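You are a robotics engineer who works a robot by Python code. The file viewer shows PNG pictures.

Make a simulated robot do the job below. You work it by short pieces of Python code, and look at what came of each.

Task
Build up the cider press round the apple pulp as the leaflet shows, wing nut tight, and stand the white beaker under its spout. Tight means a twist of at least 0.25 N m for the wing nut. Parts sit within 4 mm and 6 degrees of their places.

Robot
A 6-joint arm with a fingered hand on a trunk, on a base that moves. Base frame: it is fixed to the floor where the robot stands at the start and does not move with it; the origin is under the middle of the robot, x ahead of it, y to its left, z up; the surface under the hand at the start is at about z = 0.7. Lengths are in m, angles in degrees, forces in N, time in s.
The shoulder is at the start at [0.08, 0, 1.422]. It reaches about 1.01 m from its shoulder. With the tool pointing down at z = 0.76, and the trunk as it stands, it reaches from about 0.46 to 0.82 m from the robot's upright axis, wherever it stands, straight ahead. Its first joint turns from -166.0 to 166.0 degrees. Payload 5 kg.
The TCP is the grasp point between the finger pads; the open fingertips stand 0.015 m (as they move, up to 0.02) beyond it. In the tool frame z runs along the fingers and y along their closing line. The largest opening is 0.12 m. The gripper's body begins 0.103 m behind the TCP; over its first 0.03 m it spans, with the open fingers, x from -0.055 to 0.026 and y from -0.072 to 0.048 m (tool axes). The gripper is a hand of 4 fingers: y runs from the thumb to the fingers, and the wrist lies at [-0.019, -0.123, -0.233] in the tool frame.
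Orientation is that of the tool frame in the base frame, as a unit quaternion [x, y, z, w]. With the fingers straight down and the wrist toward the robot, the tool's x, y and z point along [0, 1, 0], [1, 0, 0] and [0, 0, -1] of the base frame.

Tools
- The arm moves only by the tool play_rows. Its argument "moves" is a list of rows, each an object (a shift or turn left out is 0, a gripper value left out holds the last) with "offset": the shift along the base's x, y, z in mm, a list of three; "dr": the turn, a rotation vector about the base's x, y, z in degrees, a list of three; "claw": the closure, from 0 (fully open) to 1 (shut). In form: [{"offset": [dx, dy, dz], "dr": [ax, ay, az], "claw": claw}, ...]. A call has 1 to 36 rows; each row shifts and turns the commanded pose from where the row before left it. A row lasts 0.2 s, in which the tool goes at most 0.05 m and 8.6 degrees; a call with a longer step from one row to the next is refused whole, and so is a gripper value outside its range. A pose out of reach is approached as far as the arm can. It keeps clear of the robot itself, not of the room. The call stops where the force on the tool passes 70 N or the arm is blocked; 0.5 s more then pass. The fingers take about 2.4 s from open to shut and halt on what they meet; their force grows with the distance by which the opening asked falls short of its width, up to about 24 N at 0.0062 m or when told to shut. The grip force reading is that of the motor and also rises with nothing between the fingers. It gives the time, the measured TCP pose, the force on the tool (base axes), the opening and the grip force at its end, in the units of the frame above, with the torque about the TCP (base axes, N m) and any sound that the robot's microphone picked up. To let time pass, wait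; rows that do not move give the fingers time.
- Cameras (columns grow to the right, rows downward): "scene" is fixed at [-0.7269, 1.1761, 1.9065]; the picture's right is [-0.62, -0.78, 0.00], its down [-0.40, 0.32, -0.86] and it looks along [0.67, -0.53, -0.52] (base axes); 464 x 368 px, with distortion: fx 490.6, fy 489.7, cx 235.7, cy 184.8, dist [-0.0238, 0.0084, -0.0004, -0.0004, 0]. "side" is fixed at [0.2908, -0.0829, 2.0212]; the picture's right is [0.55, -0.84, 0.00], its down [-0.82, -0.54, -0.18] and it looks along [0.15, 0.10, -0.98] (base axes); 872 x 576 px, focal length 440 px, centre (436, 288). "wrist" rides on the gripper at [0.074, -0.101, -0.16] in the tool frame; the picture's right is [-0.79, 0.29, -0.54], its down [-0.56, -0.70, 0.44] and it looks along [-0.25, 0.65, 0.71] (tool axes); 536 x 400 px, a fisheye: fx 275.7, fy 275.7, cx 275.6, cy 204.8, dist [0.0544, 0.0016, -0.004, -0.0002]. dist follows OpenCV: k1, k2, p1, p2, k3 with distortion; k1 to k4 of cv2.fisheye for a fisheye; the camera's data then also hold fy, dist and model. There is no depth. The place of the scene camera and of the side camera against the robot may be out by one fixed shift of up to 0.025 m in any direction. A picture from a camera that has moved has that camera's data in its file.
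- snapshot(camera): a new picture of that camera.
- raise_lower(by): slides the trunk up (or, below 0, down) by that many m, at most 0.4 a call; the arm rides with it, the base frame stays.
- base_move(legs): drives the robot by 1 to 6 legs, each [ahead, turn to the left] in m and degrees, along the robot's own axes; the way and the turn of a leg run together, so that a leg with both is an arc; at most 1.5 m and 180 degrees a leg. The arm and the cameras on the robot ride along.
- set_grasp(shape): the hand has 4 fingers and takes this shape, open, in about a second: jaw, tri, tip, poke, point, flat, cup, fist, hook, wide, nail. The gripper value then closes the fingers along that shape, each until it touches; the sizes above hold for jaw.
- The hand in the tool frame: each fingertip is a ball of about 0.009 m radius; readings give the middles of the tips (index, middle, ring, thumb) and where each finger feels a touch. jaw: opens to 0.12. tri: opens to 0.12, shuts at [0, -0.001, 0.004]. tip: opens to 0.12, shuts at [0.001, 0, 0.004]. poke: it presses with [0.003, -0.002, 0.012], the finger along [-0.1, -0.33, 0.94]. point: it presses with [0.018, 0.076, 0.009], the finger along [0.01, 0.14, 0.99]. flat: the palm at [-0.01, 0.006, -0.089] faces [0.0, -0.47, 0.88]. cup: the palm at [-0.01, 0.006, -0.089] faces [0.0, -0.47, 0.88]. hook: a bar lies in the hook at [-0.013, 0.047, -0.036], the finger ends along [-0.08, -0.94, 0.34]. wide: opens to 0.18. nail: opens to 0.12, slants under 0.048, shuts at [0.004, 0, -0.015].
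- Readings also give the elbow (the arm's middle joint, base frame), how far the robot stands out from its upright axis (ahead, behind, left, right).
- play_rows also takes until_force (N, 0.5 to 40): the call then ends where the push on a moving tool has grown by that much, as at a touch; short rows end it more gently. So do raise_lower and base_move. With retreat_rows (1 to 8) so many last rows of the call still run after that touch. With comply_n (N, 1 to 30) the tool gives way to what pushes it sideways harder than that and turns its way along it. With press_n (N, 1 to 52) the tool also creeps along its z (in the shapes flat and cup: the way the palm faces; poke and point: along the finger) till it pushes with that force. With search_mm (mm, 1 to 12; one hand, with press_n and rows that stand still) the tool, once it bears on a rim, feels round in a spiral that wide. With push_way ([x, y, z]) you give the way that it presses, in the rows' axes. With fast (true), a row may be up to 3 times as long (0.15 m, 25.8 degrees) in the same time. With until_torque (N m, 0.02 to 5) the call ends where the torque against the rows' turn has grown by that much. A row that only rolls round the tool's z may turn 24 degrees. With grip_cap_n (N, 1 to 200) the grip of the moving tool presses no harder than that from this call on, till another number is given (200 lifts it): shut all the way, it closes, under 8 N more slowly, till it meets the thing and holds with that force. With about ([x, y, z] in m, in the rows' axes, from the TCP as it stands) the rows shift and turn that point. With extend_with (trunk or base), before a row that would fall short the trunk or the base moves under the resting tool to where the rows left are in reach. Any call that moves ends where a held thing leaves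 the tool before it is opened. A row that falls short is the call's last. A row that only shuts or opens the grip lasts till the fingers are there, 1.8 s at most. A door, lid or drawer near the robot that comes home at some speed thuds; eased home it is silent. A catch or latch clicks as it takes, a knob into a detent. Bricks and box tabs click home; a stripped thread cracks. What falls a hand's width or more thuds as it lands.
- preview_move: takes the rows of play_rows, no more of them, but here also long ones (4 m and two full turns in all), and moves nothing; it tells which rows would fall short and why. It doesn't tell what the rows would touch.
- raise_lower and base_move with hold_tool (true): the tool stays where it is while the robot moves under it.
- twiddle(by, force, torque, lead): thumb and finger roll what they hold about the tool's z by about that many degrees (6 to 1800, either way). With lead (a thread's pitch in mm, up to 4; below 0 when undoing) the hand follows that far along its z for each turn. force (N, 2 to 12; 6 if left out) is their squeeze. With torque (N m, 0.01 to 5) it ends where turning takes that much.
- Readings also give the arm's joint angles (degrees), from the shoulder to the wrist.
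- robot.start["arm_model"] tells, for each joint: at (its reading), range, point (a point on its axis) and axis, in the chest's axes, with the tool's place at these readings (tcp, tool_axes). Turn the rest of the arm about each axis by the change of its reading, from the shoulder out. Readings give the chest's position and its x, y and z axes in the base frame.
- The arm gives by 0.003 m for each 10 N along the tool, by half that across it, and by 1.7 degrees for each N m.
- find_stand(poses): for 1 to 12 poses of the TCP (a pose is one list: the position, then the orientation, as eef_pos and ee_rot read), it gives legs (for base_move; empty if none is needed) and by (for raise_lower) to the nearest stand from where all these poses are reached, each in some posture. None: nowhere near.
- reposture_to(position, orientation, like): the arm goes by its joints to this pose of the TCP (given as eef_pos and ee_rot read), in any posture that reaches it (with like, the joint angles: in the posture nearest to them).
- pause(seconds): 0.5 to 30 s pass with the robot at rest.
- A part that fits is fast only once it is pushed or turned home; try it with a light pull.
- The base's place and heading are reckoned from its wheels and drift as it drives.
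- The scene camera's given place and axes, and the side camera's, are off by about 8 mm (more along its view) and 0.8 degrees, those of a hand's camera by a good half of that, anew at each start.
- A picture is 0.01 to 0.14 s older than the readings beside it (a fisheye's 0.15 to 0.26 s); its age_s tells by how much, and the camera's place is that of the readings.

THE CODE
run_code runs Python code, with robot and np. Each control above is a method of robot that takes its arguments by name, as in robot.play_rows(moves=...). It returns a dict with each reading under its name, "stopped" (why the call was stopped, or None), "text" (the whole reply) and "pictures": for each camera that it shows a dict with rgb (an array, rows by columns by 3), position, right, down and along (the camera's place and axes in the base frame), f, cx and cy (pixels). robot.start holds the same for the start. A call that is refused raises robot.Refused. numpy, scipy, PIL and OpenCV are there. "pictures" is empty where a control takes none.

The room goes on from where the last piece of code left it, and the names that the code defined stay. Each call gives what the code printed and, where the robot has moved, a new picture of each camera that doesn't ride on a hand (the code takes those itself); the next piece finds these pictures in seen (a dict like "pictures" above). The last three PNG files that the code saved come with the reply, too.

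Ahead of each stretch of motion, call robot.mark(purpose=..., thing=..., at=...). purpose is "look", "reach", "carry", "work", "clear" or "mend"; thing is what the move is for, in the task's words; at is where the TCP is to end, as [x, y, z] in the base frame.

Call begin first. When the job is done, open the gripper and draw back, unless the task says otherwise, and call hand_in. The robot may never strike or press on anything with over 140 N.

Request:
begin()

```text
The code runs in /workdir/runs/start0.
t: 0.0
eef_pos: [0.6826, 0.2106, 1.1207]
ee_rot: [0.708, 0.706, 0.0, 0.0]
ft_force: [0.3, 0.4, -1.1]
wrist_torque: [-0.03, -0.01, 0.0]
grip_width: 0.1197
grasp_force: 0.1
shape: jaw
fingertips: [[0.0084, 0.0685, 0.0045], [-0.0142, 0.0688, 0.0054], [-0.0357, 0.0692, -0.0005], [-0.0002, -0.0695, 0.0022]]
joint angles: [-21.8, 36.1, 0.0, 104.5, -13.4, -105.3, 14.1]
elbow: [0.3309, 0.1039, 1.1137]
trunk travel left (down, up): [-0.701, 0.139]
robot x, y, heading: [0.0009, 0.0008, -0.1]
stands out: [0.775, 0.296, 0.338, 0.338]
chest position: [0.0006, -0.0001, 1.4221]
chest axes: [[1.0, 0.0, -0.0001], [0.0, 1.0, -0.0001], [0.0001, 0.0001, 1.0]]
at 0 s; pictures: scene, side
```

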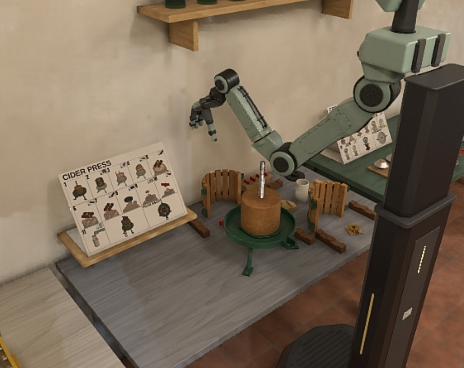

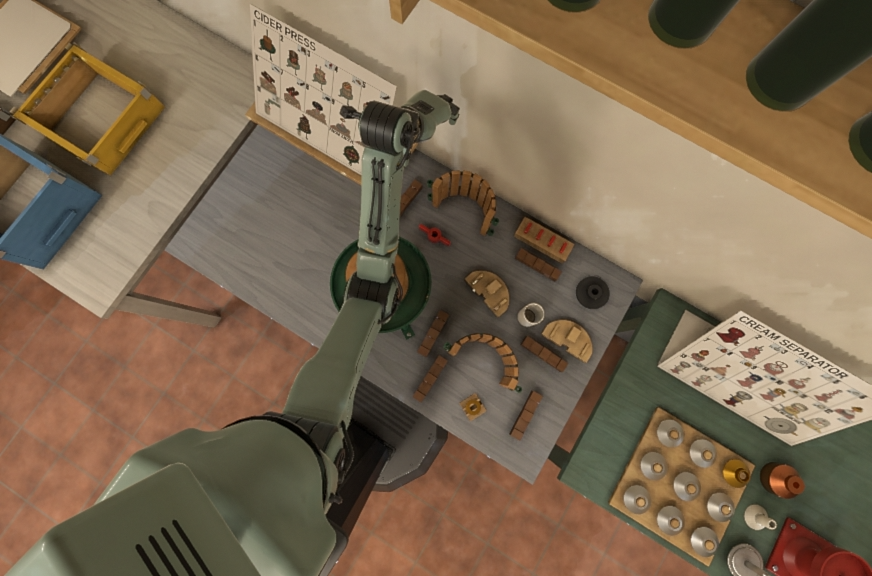

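```python
import numpy as np, cv2
from PIL import Image
print(robot.start.keys())
print(robot.start['arm_model'])
for k,v in robot.start['pictures'].items():
    print(k,{a:b for a,b in v.items() if a!='rgb'})
w=robot.snapshot(camera='wrist')
print(w['text'])
pw=w['pictures']['wrist']
print({a:b for a,b in pw.items() if a!='rgb'})
def up(img,box,s,name):
    x0,y0,x1,y1=box
    im=cv2.resize(img[y0:y1,x0:x1],None,fx=s,fy=s,interpolation=cv2.INTER_CUBIC)
    Image.fromarray(im).save(name)
up(pw['rgb'],(0,0,536,400),2,'w.png')
up(robot.start['pictures']['scene']['rgb'],(50,135,200,270),7,'a.png')
up(robot.start['pictures']['side']['rgb'],(320,140,650,460),4,'b.png')
```

```text
dict_keys(['stopped', 'text', 't', 'eef_pos', 'ee_rot', 'ft_force', 'wrist_torque', 'grip_width', 'grasp_force', 'shape', 'fingertips', 'joint angles', 'elbow', 'trunk travel left (down, up)', 'robot x, y, heading', 'stands out', 'chest position', 'chest axes', 'pictures', 'arm_model'])
{'at': [-21.79, 36.11, 0.0, 104.54, -13.37, -105.27, 14.13], 'range': [[-164.0, 164.0], [-66.0, 124.0], [0.0, 0.0], [2.0, 147.0], [-164.0, 164.0], [-115.0, 115.0], [-172.0, 172.0]], 'point': [[0.0798, -0.0001, 0.1051], [0.0799, -0.0001, 0.0001], [0.1467, 0.0266, -0.0986], [0.3317, 0.1006, -0.306], [0.4235, 0.1373, -0.2464], [0.5596, 0.1917, -0.0677], [0.6017, 0.1917, -0.1236]], 'axis': [[0.0001, 0.0001, -1.0], [0.3712, -0.9285, 0.0], [0.0, 0.0, 0.0], [0.3712, -0.9285, 0.0], [0.5886, 0.2353, 0.7734], [0.1951, -0.9698, 0.1466], [0.6019, 0.0004, -0.7986]], 'slides': [False, False, False, False, False, False, False], 'tcp': [0.6825, 0.2112, -0.3006], 'tool_axes': [[-0.0002, 1.0, 0.0003], [1.0, 0.0002, 0.0001], [0.0001, 0.0003, -1.0]]}
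scene {'position': array([-0.7269,  1.1761,  1.9065]), 'right': array([-0.6233, -0.782 ,  0.    ]), 'down': array([-0.403 ,  0.3212, -0.857 ]), 'along': array([ 0.6701, -0.5341, -0.5154]), 'f': 490.6, 'cx': 235.7, 'cy': 184.8, 'fy': 489.7, 'dist': array([-0.0238,  0.0084, -0.0004, -0.0004,  0.    ]), 'model': 'radial', 'age_s': 0.071}
wrist {'position': array([0.5814, 0.286 , 1.2803]), 'right': array([ 0.2891, -0.7888,  0.5425]), 'down': array([-0.7003, -0.5606, -0.4419]), 'along': array([ 0.6527, -0.2522, -0.7144]), 'f': 275.7, 'cx': 275.6, 'cy': 204.8, 'fy': 275.7, 'dist': array([ 0.0544,  0.0016, -0.004 , -0.0002]), 'model': 'fisheye', 'age_s': 0.248}
side {'position': array([ 0.2908, -0.0829,  2.0212]), 'right': array([ 0.5463, -0.8376,  0.    ]), 'down': array([-0.8245, -0.5377, -0.1764]), 'along': array([ 0.1477,  0.0964, -0.9843]), 'f': 439.8, 'cx': 436.0, 'cy': 288.0, 'age_s': 0.095}
taken
{'position': array([0.5814, 0.286 , 1.2803]), 'right': array([ 0.2891, -0.7888,  0.5425]), 'down': array([-0.7003, -0.5606, -0.4419]), 'along': array([ 0.6527, -0.2522, -0.7144]), 'f': 275.7, 'cx': 275.6, 'cy': 204.8, 'fy': 275.7, 'dist': array([ 0.0544,  0.0016, -0.004 , -0.0002]), 'model': 'fisheye', 'age_s': 0.248}
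at 0 s; pictures: w.png, a.png, b.png
```

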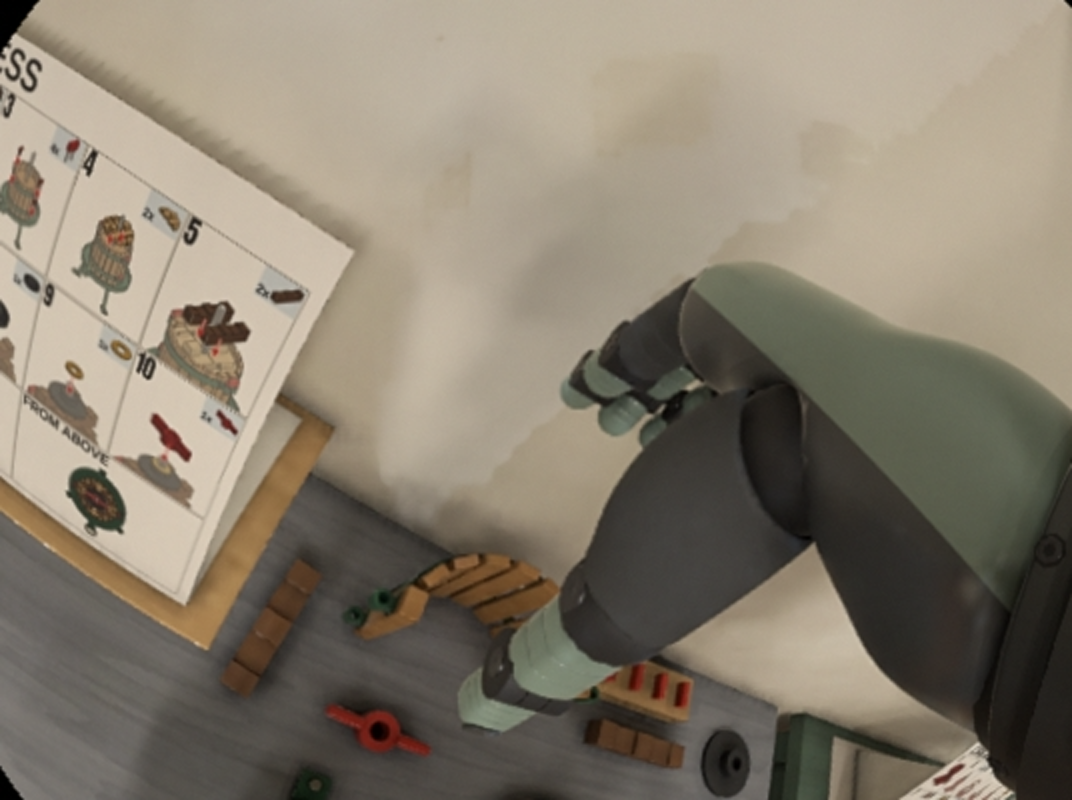

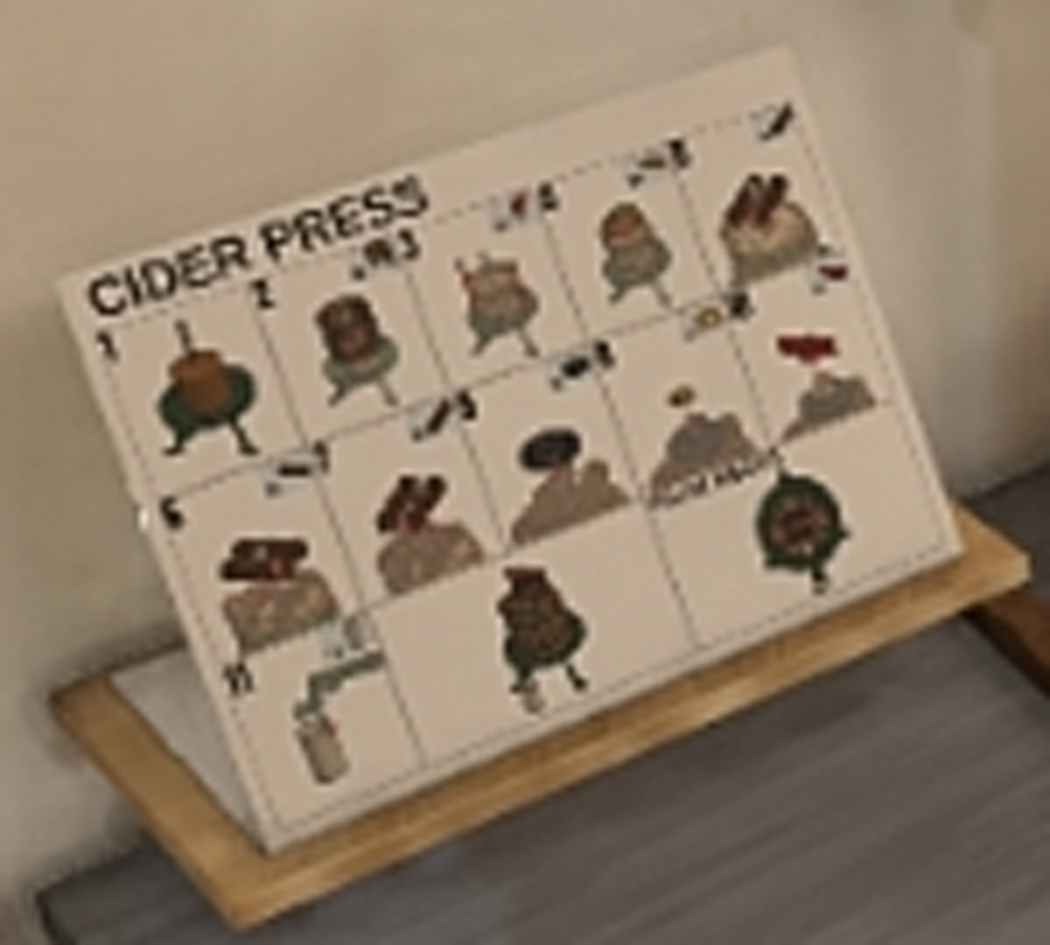

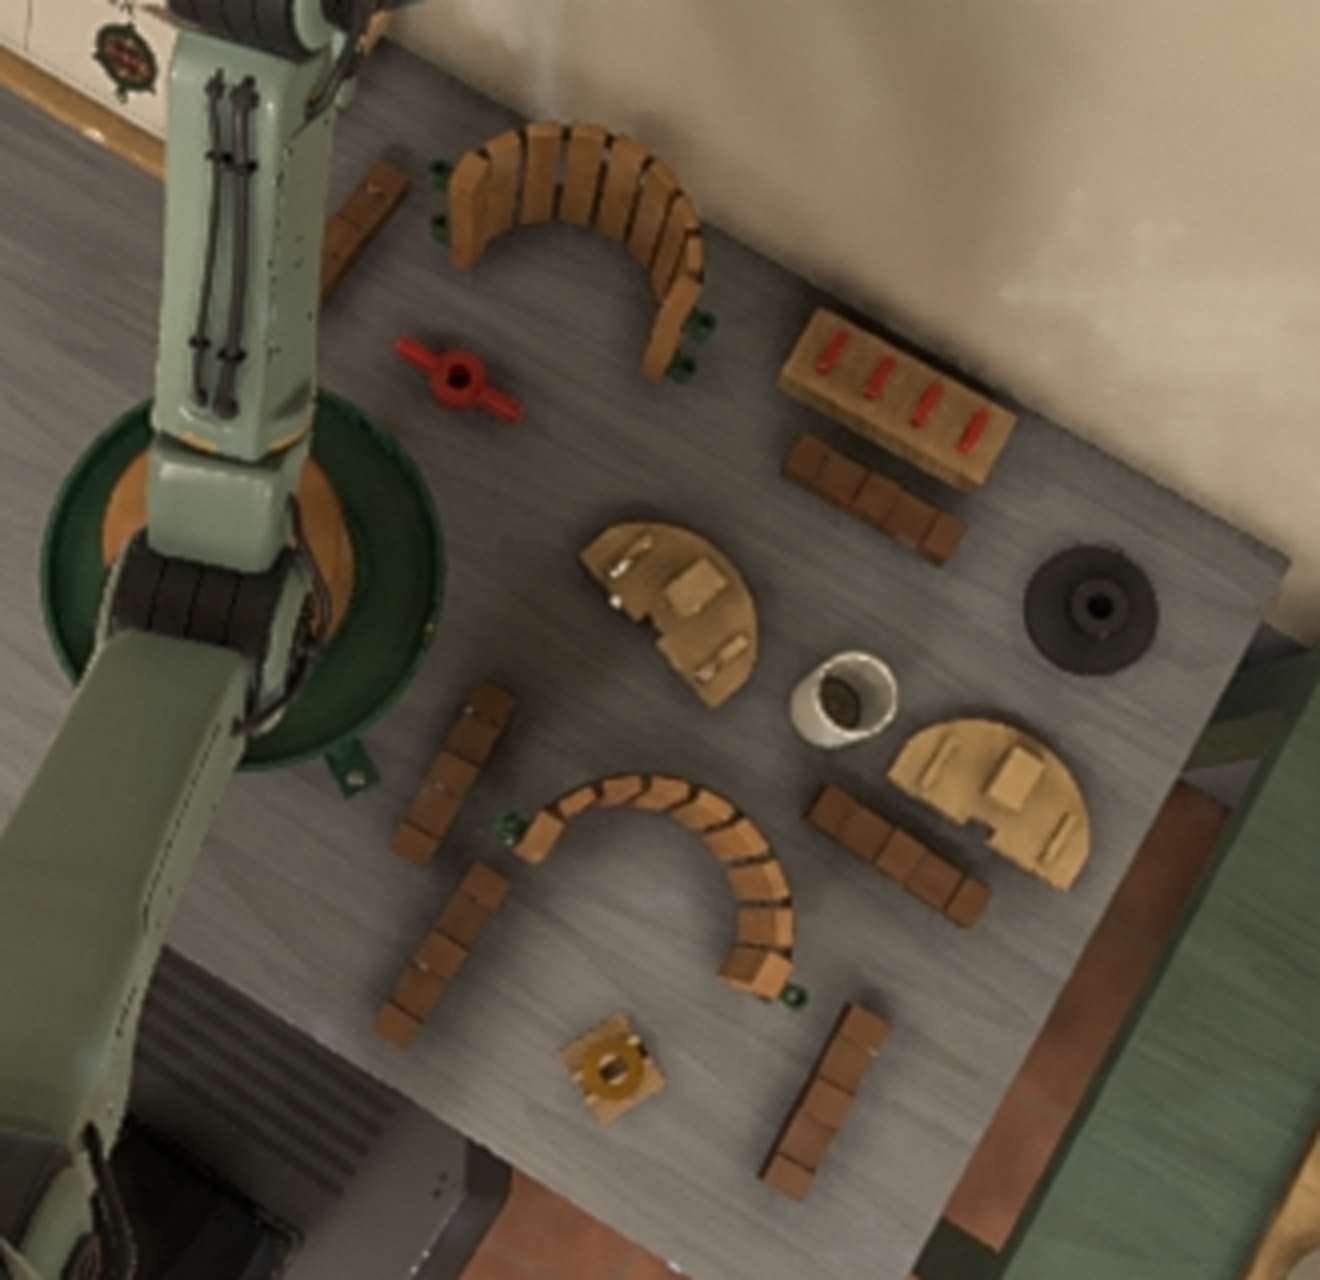

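```python
from scipy.spatial.transform import Rotation as Rot
import time
def snap(c,n=1):
    ims=[]
    for i in range(n):
        p=robot.snapshot(camera=c)['pictures'][c]
        ims.append(p['rgb'].astype(float))
    p=dict(p); p['rgb']=np.clip(np.mean(ims,0)+.5,0,255).astype(np.uint8); p['f32']=np.mean(ims,0)
    return p
def Rm(p):
    M=np.array([p['right'],p['down'],p['along']]); U,S,V=np.linalg.svd(M); return U@V
def proj(p,X):
    X=np.atleast_2d(np.array(X,float)); c=(X-p['position'])@Rm(p).T
    fx=p['f'];fy=p.get('fy',fx); m=p.get('model')
    if m=='fisheye':
        r=np.hypot(c[:,0],c[:,1]); th=np.arctan2(r,c[:,2]); k=p['dist']
        td=th*(1+k[0]*th**2+k[1]*th**4+k[2]*th**6+k[3]*th**8)
        x=c[:,0]/np.maximum(r,1e-12)*td;y=c[:,1]/np.maximum(r,1e-12)*td
    else:
        x=c[:,0]/c[:,2];y=c[:,1]/c[:,2]
        if m=='radial':
            k1,k2,p1,p2,k3=p['dist']; r2=x*x+y*y; s=1+k1*r2+k2*r2**2+k3*r2**3
            x,y=x*s+2*p1*x*y+p2*(r2+2*x*x), y*s+p1*(r2+2*y*y)+2*p2*x*y
    return np.stack([fx*x+p['cx'],fy*y+p['cy']],1)
def ray(p,uv):
    uv=np.atleast_2d(np.array(uv,float)); fx=p['f'];fy=p.get('fy',fx); m=p.get('model')
    x=(uv[:,0]-p['cx'])/fx;y=(uv[:,1]-p['cy'])/fy
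    if m=='fisheye':
        td=np.hypot(x,y); th=td.copy(); k=p['dist']
        for i in range(20): th=td/(1+k[0]*th**2+k[1]*th**4+k[2]*th**6+k[3]*th**8)
        s=np.sin(th)/np.maximum(td,1e-12); c=np.stack([x*s,y*s,np.cos(th)],1)
    else:
        if m=='radial':
            k1,k2,p1,p2,k3=p['dist']; x0,y0=x.copy(),y.copy()
            for i in range(20):
                r2=x*x+y*y; s=1+k1*r2+k2*r2**2+k3*r2**3
                x,y=(x0-2*p1*x*y-p2*(r2+2*x*x))/s,(y0-p1*(r2+2*y*y)-2*p2*x*y)/s
        c=np.stack([x,y,np.ones_like(x)],1); c/=np.linalg.norm(c,axis=1)[:,None]
    return c@Rm(p)
def onz(p,uv,z):
    d=ray(p,uv); t=(z-p['position'][2])/d[:,2]; return p['position']+d*t[:,None]
def tri(obs):
    A=np.zeros((3,3));b=np.zeros(3)
    for p,uv in obs:
        d=ray(p,uv)[0]; P=np.eye(3)-np.outer(d,d); A+=P;b+=P@p['position']
    X=np.linalg.solve(A,b); return X,[np.round(proj(p,X)[0]-uv,1) for p,uv in obs]
def crop(p,box,s,name=None,gam=1.0,grid=10,marks=None):
    x0,y0,x1,y1=box
    src=p.get('f32',p['rgb']).astype(np.float32)
    im=cv2.resize(src[y0:y1,x0:x1],None,fx=s,fy=s,interpolation=cv2.INTER_CUBIC)
    im=(255*np.clip(im/255,0,1)**gam).astype(np.uint8).copy()
    if grid:
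        for x in range((x0+grid-1)//grid*grid,x1,grid):
            X=int((x-x0+.5)*s); cv2.line(im,(X,0),(X,8),(0,255,255),1); cv2.putText(im,str(x),(X-12,20),0,.36,(0,255,255),1)
        for y in range((y0+grid-1)//grid*grid,y1,grid):
            Y=int((y-y0+.5)*s); cv2.line(im,(0,Y),(8,Y),(0,255,255),1); cv2.putText(im,str(y),(10,Y+4),0,.36,(0,255,255),1)
    if marks is not None:
        for u,v in proj(p,marks): cv2.circle(im,(int((u-x0+.5)*s),int((v-y0+.5)*s)),1,(0,255,0),-1)
    if name: Image.fromarray(im).save(name)
    return im
def ortho(p,xr,yr,z,res=0.001,name=None,gam=1.0,grid=0.05,marks=None):
    xs=np.arange(xr[1],xr[0],-res); ys=np.arange(yr[1],yr[0],-res)
    X,Y=np.meshgrid(xs,ys,indexing='ij'); P=np.stack([X.ravel(),Y.ravel(),np.full(X.size,z)],1)
    uv=proj(p,P).reshape(len(xs),len(ys),2).astype(np.float32)
    im=cv2.remap(p.get('f32',p['rgb']).astype(np.float32),uv[...,0],uv[...,1],cv2.INTER_CUBIC)
    im=(255*np.clip(im/255,0,1)**gam).astype(np.uint8).copy()
    if grid:
        for x in np.arange(np.ceil(xr[0]/grid)*grid,xr[1],grid):
            r=int(round((xr[1]-x)/res)); cv2.putText(im,'%.3f'%x,(2,r-2),0,.4,(0,255,255),1)
            for y in np.arange(np.ceil(yr[0]/grid)*grid,yr[1],grid):
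                c=int(round((yr[1]-y)/res)); cv2.drawMarker(im,(c,r),(0,255,255),cv2.MARKER_CROSS,5,1)
        for y in np.arange(np.ceil(yr[0]/grid)*grid,yr[1],grid):
            c=int(round((yr[1]-y)/res)); cv2.putText(im,'%.3f'%y,(c-18,12),0,.4,(0,255,255),1)
    if marks is not None:
        for m in marks: cv2.circle(im,(int(round((yr[1]-m[1])/res)),int(round((xr[1]-m[0])/res))),1,(0,255,0),-1)
    if name: Image.fromarray(im).save(name)
    return im
np.set_printoptions(precision=4,suppress=True,linewidth=160)
t0=time.time()
sc0=snap('scene',8); sd0=snap('side',8); w0=snap('wrist',8)
print(time.time()-t0)
ortho(sd0,(0.2,0.95),(-0.5,0.5),0.72,0.0008,'a.png',gam=.8)
crop(sc0,(180,140,390,290),6,'b.png',gam=.7)
crop(w0,(0,20,190,320),5,'c.png',gam=1)
```

```text
11.08031177520752
at 0 s; pictures: a.png, b.png, c.png
```

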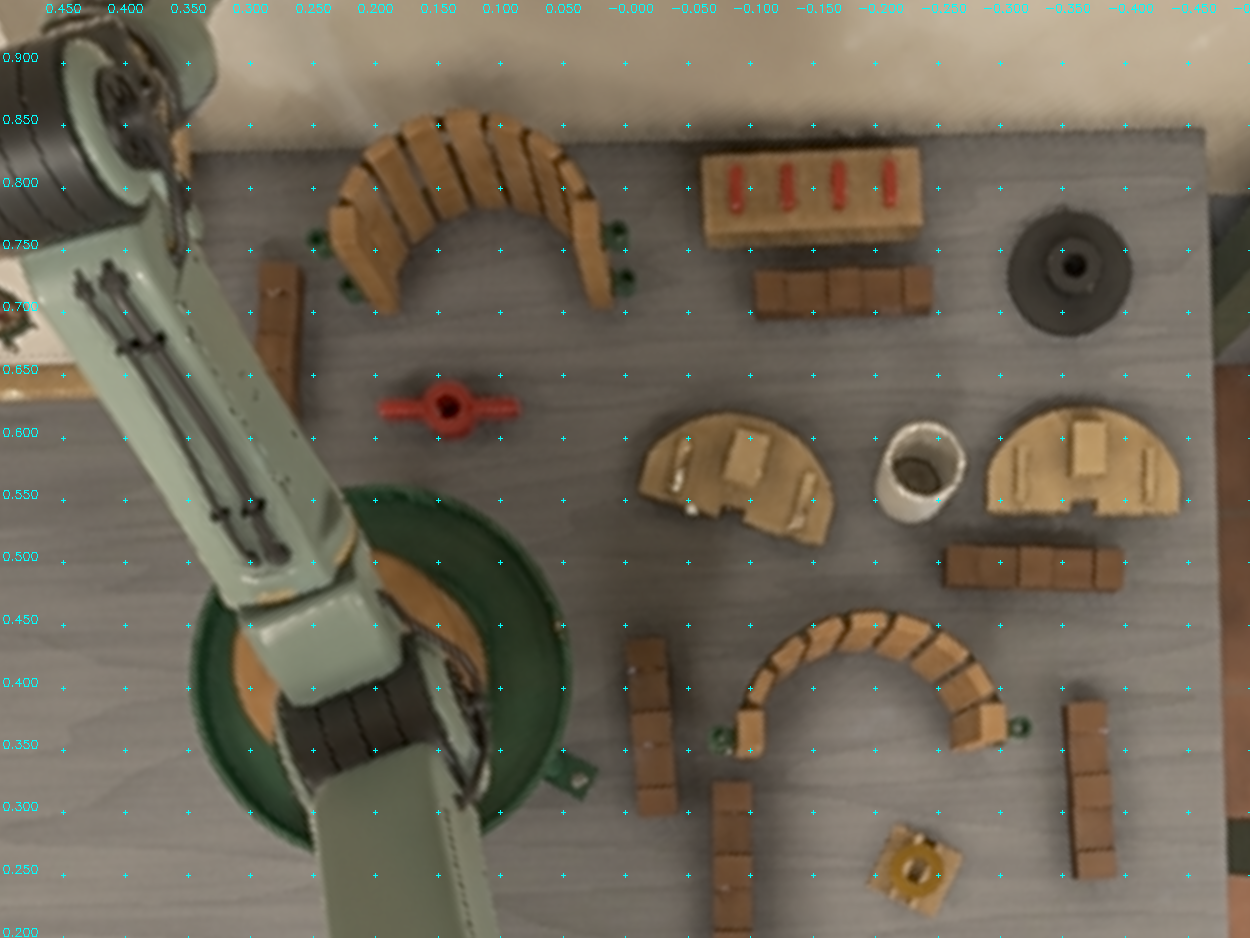

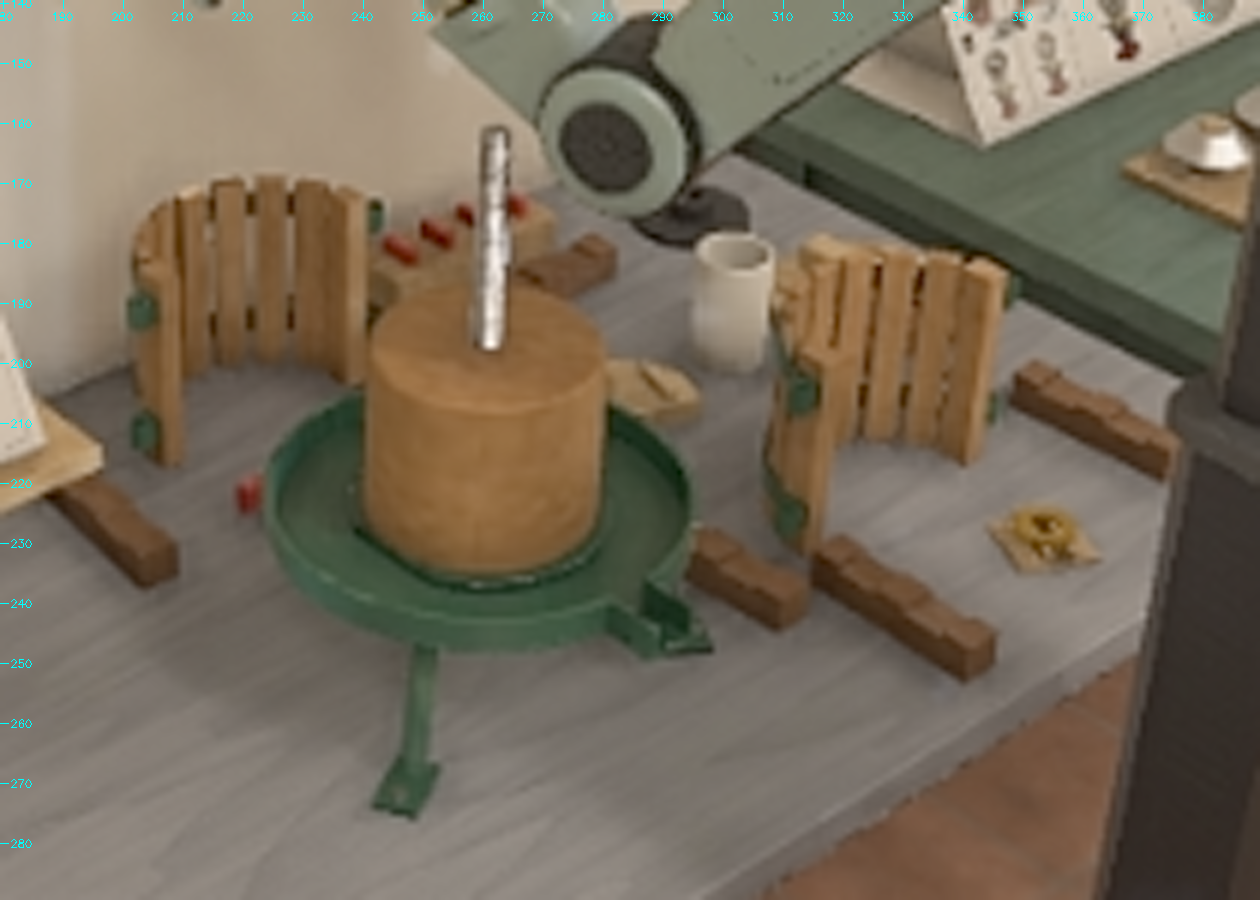

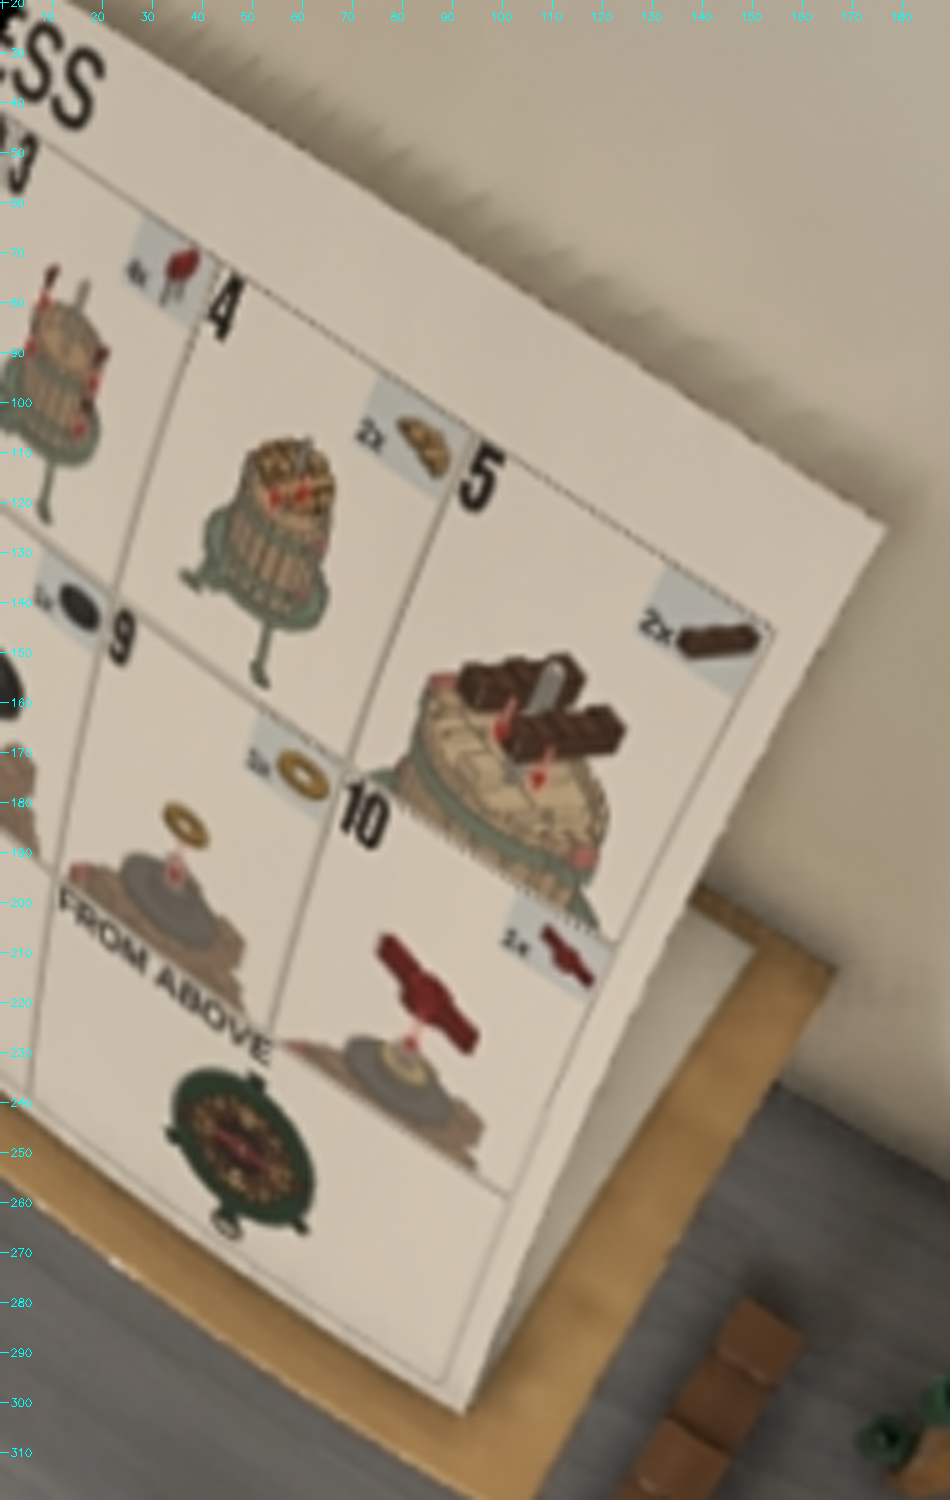

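```python
crop(sd0,(235,0,415,195),7,'a.png',gam=1)
crop(sc0,(50,135,205,275),8,'b.png',gam=1)
crop(w0,(100,260,400,400),5,'c.png',gam=.7)
```

```text
at 0 s; pictures: a.png, b.png, c.png
```

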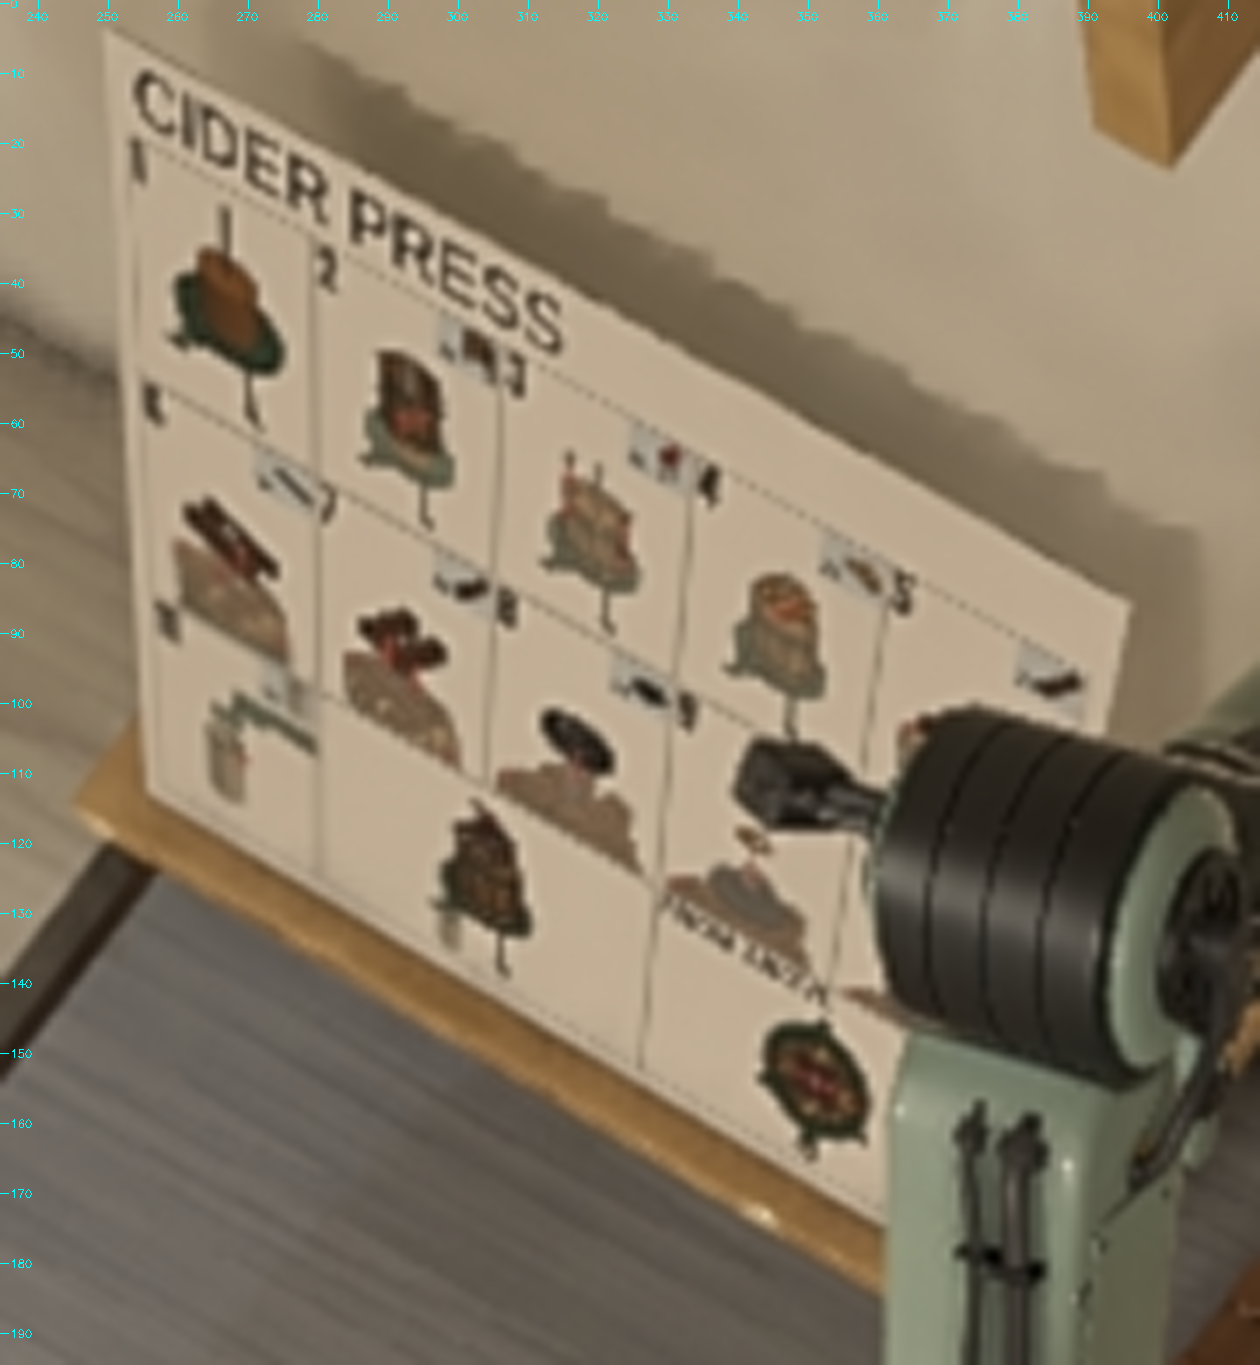

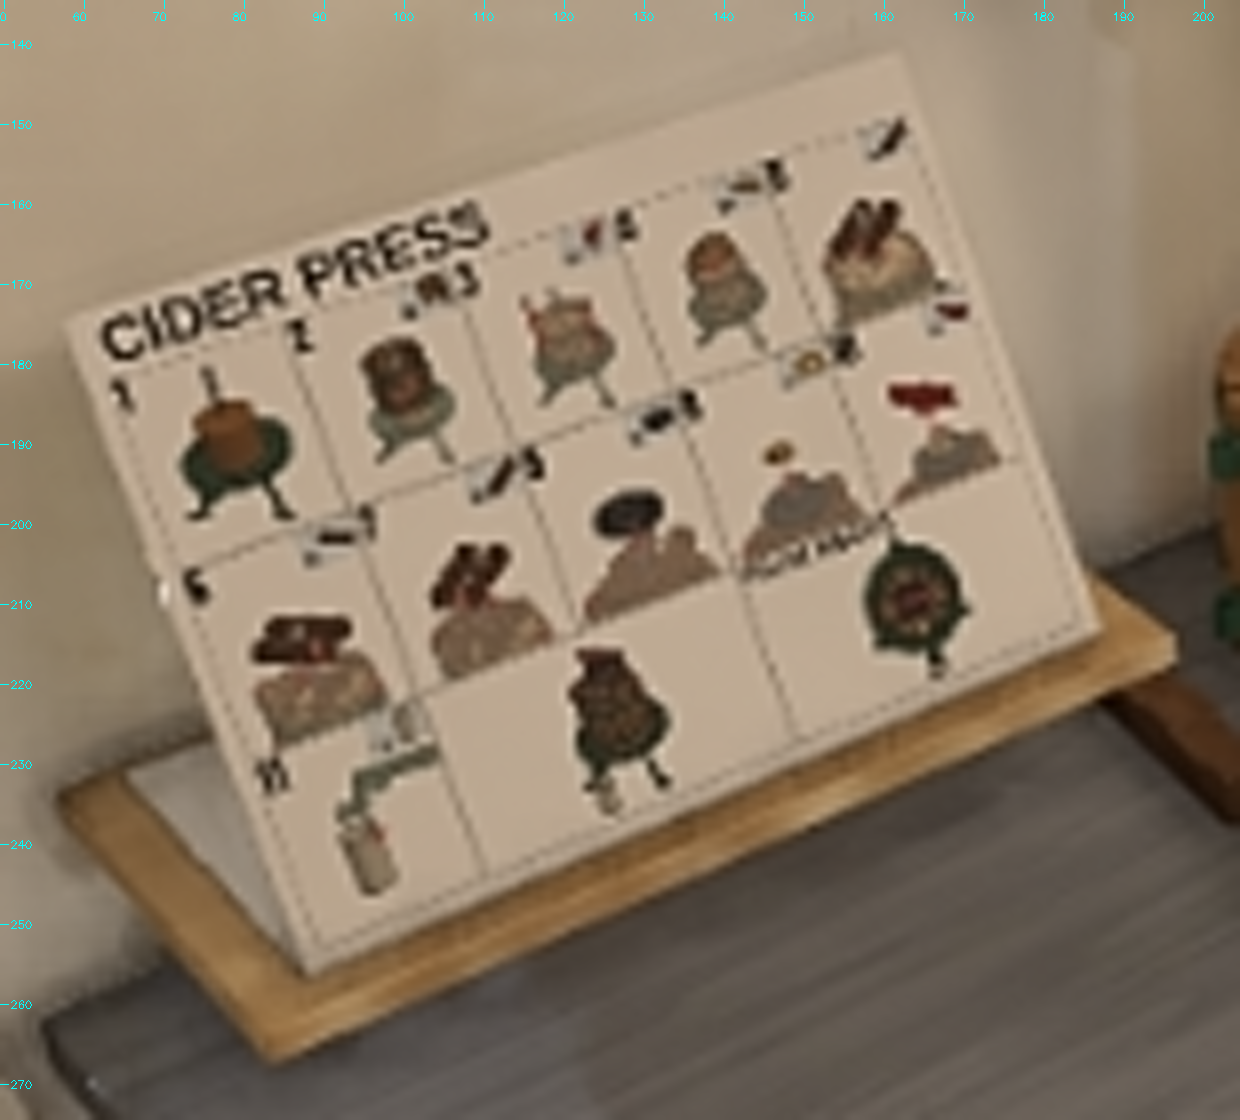

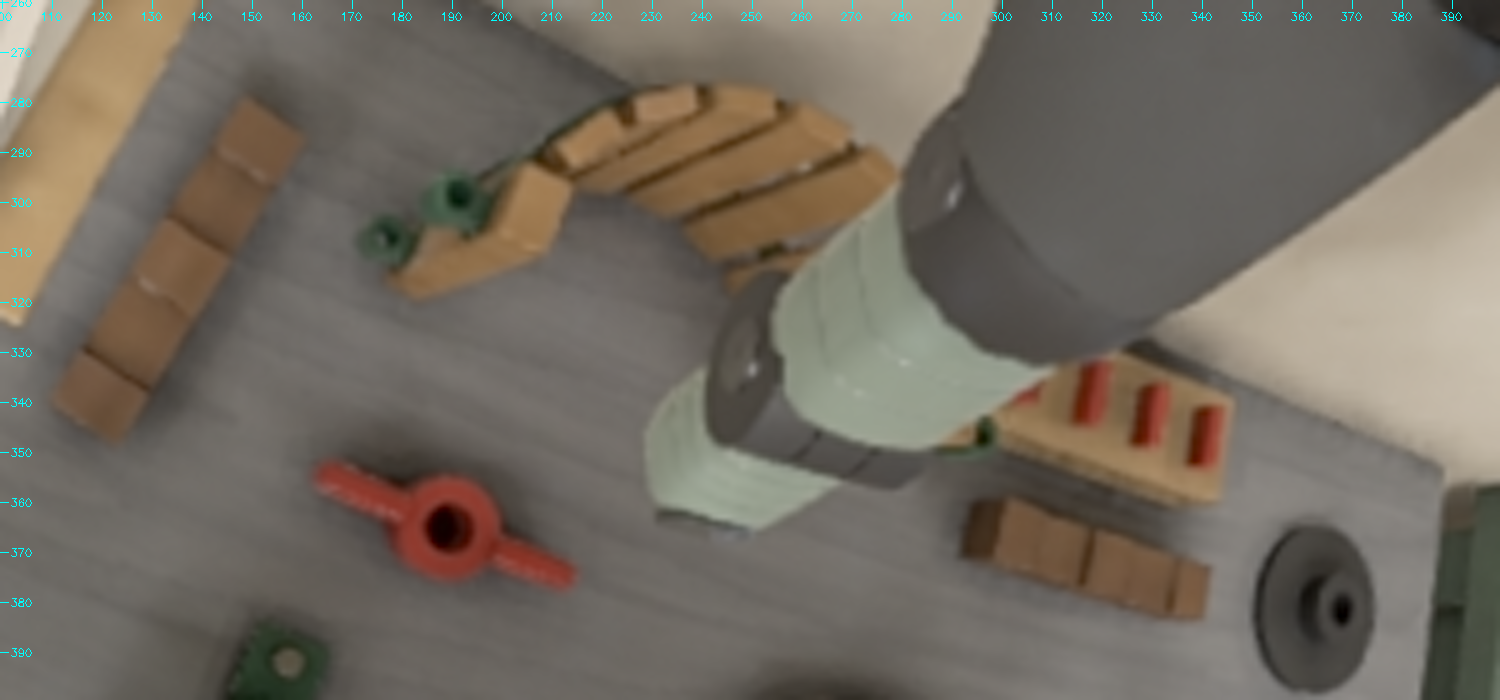

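```python
print('TL',tri([(sd0,(249.2,3.4)),(sc0,(57.25,174.25))]))
print('TR',tri([(sd0,(396.4,85.8)),(sc0,(162,140.5))]))
print('TR',tri([(sd0,(396.4,85.8)),(sc0,(162,140.5)),(w0,(176.9,124.9))]))
print('BL',tri([(sd0,(255.5,112.8)),(sc0,(88,256.5))]))
print('BR',tri([(w0,(92.3,302.7)),(sc0,(187.25,213.4))]))
def s_(u,v): return (320+u/4-.5,140+v/4-.5)
def c_(u,v): return (180+u/6-.5,140+v/6-.5)
print('washer',tri([(sd0,s_(613,1068)),(sc0,c_(1045,523))]))
print('beaker top',tri([(sd0,s_(855,693)),(sc0,c_(735,253))]))
print('nut',tri([(sd0,s_(460,376)),(w0,(100+447/5-.5,260+526/5-.5))]))
print('plate',tri([(sd0,s_(1099,606)),(w0,(100+1341/5-.5,260+610/5-.5))]))
print('eye',tri([(sd0,s_(440,170)),(w0,(100+459/5-.5,260+195/5-.5)),(sc0,c_(142,297))]))
print('eye',tri([(sd0,s_(510,825)),(sc0,c_(802,373))]))
print('foot',tri([(sd0,s_(356,779)),(sc0,c_(690,645))]))
for z in [0.95,1.0,1.05,1.1]: print(z,onz(sc0,c_(497,130),z))
AM=robot.start['arm_model']
JA=np.array(AM['at']);JP=np.array(AM['point']);JX=np.array(AM['axis']);JR=np.array(AM['range'])
T0=np.array(AM['tcp']);R0=np.array(AM['tool_axes']).T
def fk(q,chest=np.array([0,0,1.422]),yaw=0):
    R=Rot.from_euler('z',yaw,degrees=True).as_matrix();t=np.array(chest,float);pts=[]
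    for i in range(7):
        pts.append(R@JP[i]+t)
        if np.linalg.norm(JX[i])>.5:
            Ri=Rot.from_rotvec(JX[i]/np.linalg.norm(JX[i])*np.radians(q[i]-JA[i])).as_matrix()
            t=t+R@(JP[i]-Ri@JP[i]);R=R@Ri
    return R@T0+t,R@R0,np.array(pts)
print(fk(JA))
print(robot.preview_move.__doc__)
print([a for a in dir(robot) if not a.startswith('_')])
```

```text
TL (array([0.7622, 0.7598, 1.0965]), [array([1. , 3.3]), array([-1.6, -1.3])])
TR (array([0.7775, 0.3441, 1.0894]), [array([0.4, 3.1]), array([-1.4, -1. ])])
TR (array([0.776 , 0.3434, 1.0869]), [array([0.4, 4.4]), array([-1. , -0.3]), array([ 1.8, -5.7])])
BL (array([0.6128, 0.7594, 0.8373]), [array([0.5, 2. ]), array([-1.4, -0.9])])
BR (array([0.6267, 0.3351, 0.8238]), [array([-0.7, -1.9]), array([0.8, 0.1])])
washer (array([ 0.2553, -0.2322,  0.7142]), [array([-0.1, -0.4]), array([0.3, 0. ])])
beaker top (array([ 0.5652, -0.2315,  0.7879]), [array([0.1, 0.5]), array([-0.3, -0.1])])
nut (array([0.6188, 0.136 , 0.75  ]), [array([ 0.1, -0.1]), array([-0.2,  0.2])])
plate (array([ 0.7351, -0.3554,  0.7354]), [array([ 0.5, -0.6]), array([-0.4,  0.7])])
eye (array([0.7065, 0.2082, 0.8528]), [array([0.6, 2. ]), array([-1.5, -1.2]), array([-0.6, -0.7])])
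eye (array([ 0.353 , -0.0769,  0.8509]), [array([-0. , -0.2]), array([0.2, 0. ])])
foot (array([0.3265, 0.039 , 0.6975]), [array([-0. , -0.1]), array([0.1, 0. ])])
0.95 [[ 0.5963 -0.0187  0.95  ]]
1.0 [[0.5271 0.0438 1.    ]]
1.05 [[0.458  0.1062 1.05  ]]
1.1 [[0.3888 0.1687 1.1   ]]
(array([0.6825, 0.2112, 1.1214]), array([[-0.0002,  1.    ,  0.0001],
       [ 1.    ,  0.0002,  0.0003],
       [ 0.0003,  0.0001, -1.    ]]), array([[ 0.0798, -0.0001,  1.5271],
       [ 0.0799, -0.0001,  1.4221],
       [ 0.1467,  0.0266,  1.3234],
       [ 0.3317,  0.1006,  1.116 ],
       [ 0.4235,  0.1373,  1.1756],
       [ 0.5596,  0.1917,  1.3543],
       [ 0.6017,  0.1917,  1.2984]]))
None
['Refused', 'start']
at 0 s; pictures: none, as the robot has not moved
```

```python
def und(p,uv):
    c=ray(p,uv)@Rm(p).T; return c[:,:2]/c[:,2:]
def rect(p,O,U,V,W,H,res,name=None,u0=0,v0=0):
    us=u0+np.arange(0,W,res);vs=v0+np.arange(0,H,res)
    A,B=np.meshgrid(us,vs);P=O+A.ravel()[:,None]*U+B.ravel()[:,None]*V
    uv=proj(p,P).reshape(len(vs),len(us),2).astype(np.float32)
    im=cv2.remap(p.get('f32',p['rgb']).astype(np.float32),uv[...,0],uv[...,1],cv2.INTER_LANCZOS4)
    im=np.clip(im*1.2,0,255).astype(np.uint8)
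    if name: Image.fromarray(im).save(name)
    return im
LO=np.array([0.7622,0.7598,1.0965]);LU=np.array([0.0145,-0.42,-0.005]);LU/=np.linalg.norm(LU)
LV=np.array([-0.15,-0.004,-0.26]);LV-=LU*(LU@LV);LV/=np.linalg.norm(LV)
rect(w0,LO,LU,LV,0.26,0.31,0.00025,'a.png',u0=0.17);
rect(sd0,LO,LU,LV,0.43,0.31,0.0003,'b.png');
```

```text
at 0 s; pictures: a.png, b.png
```

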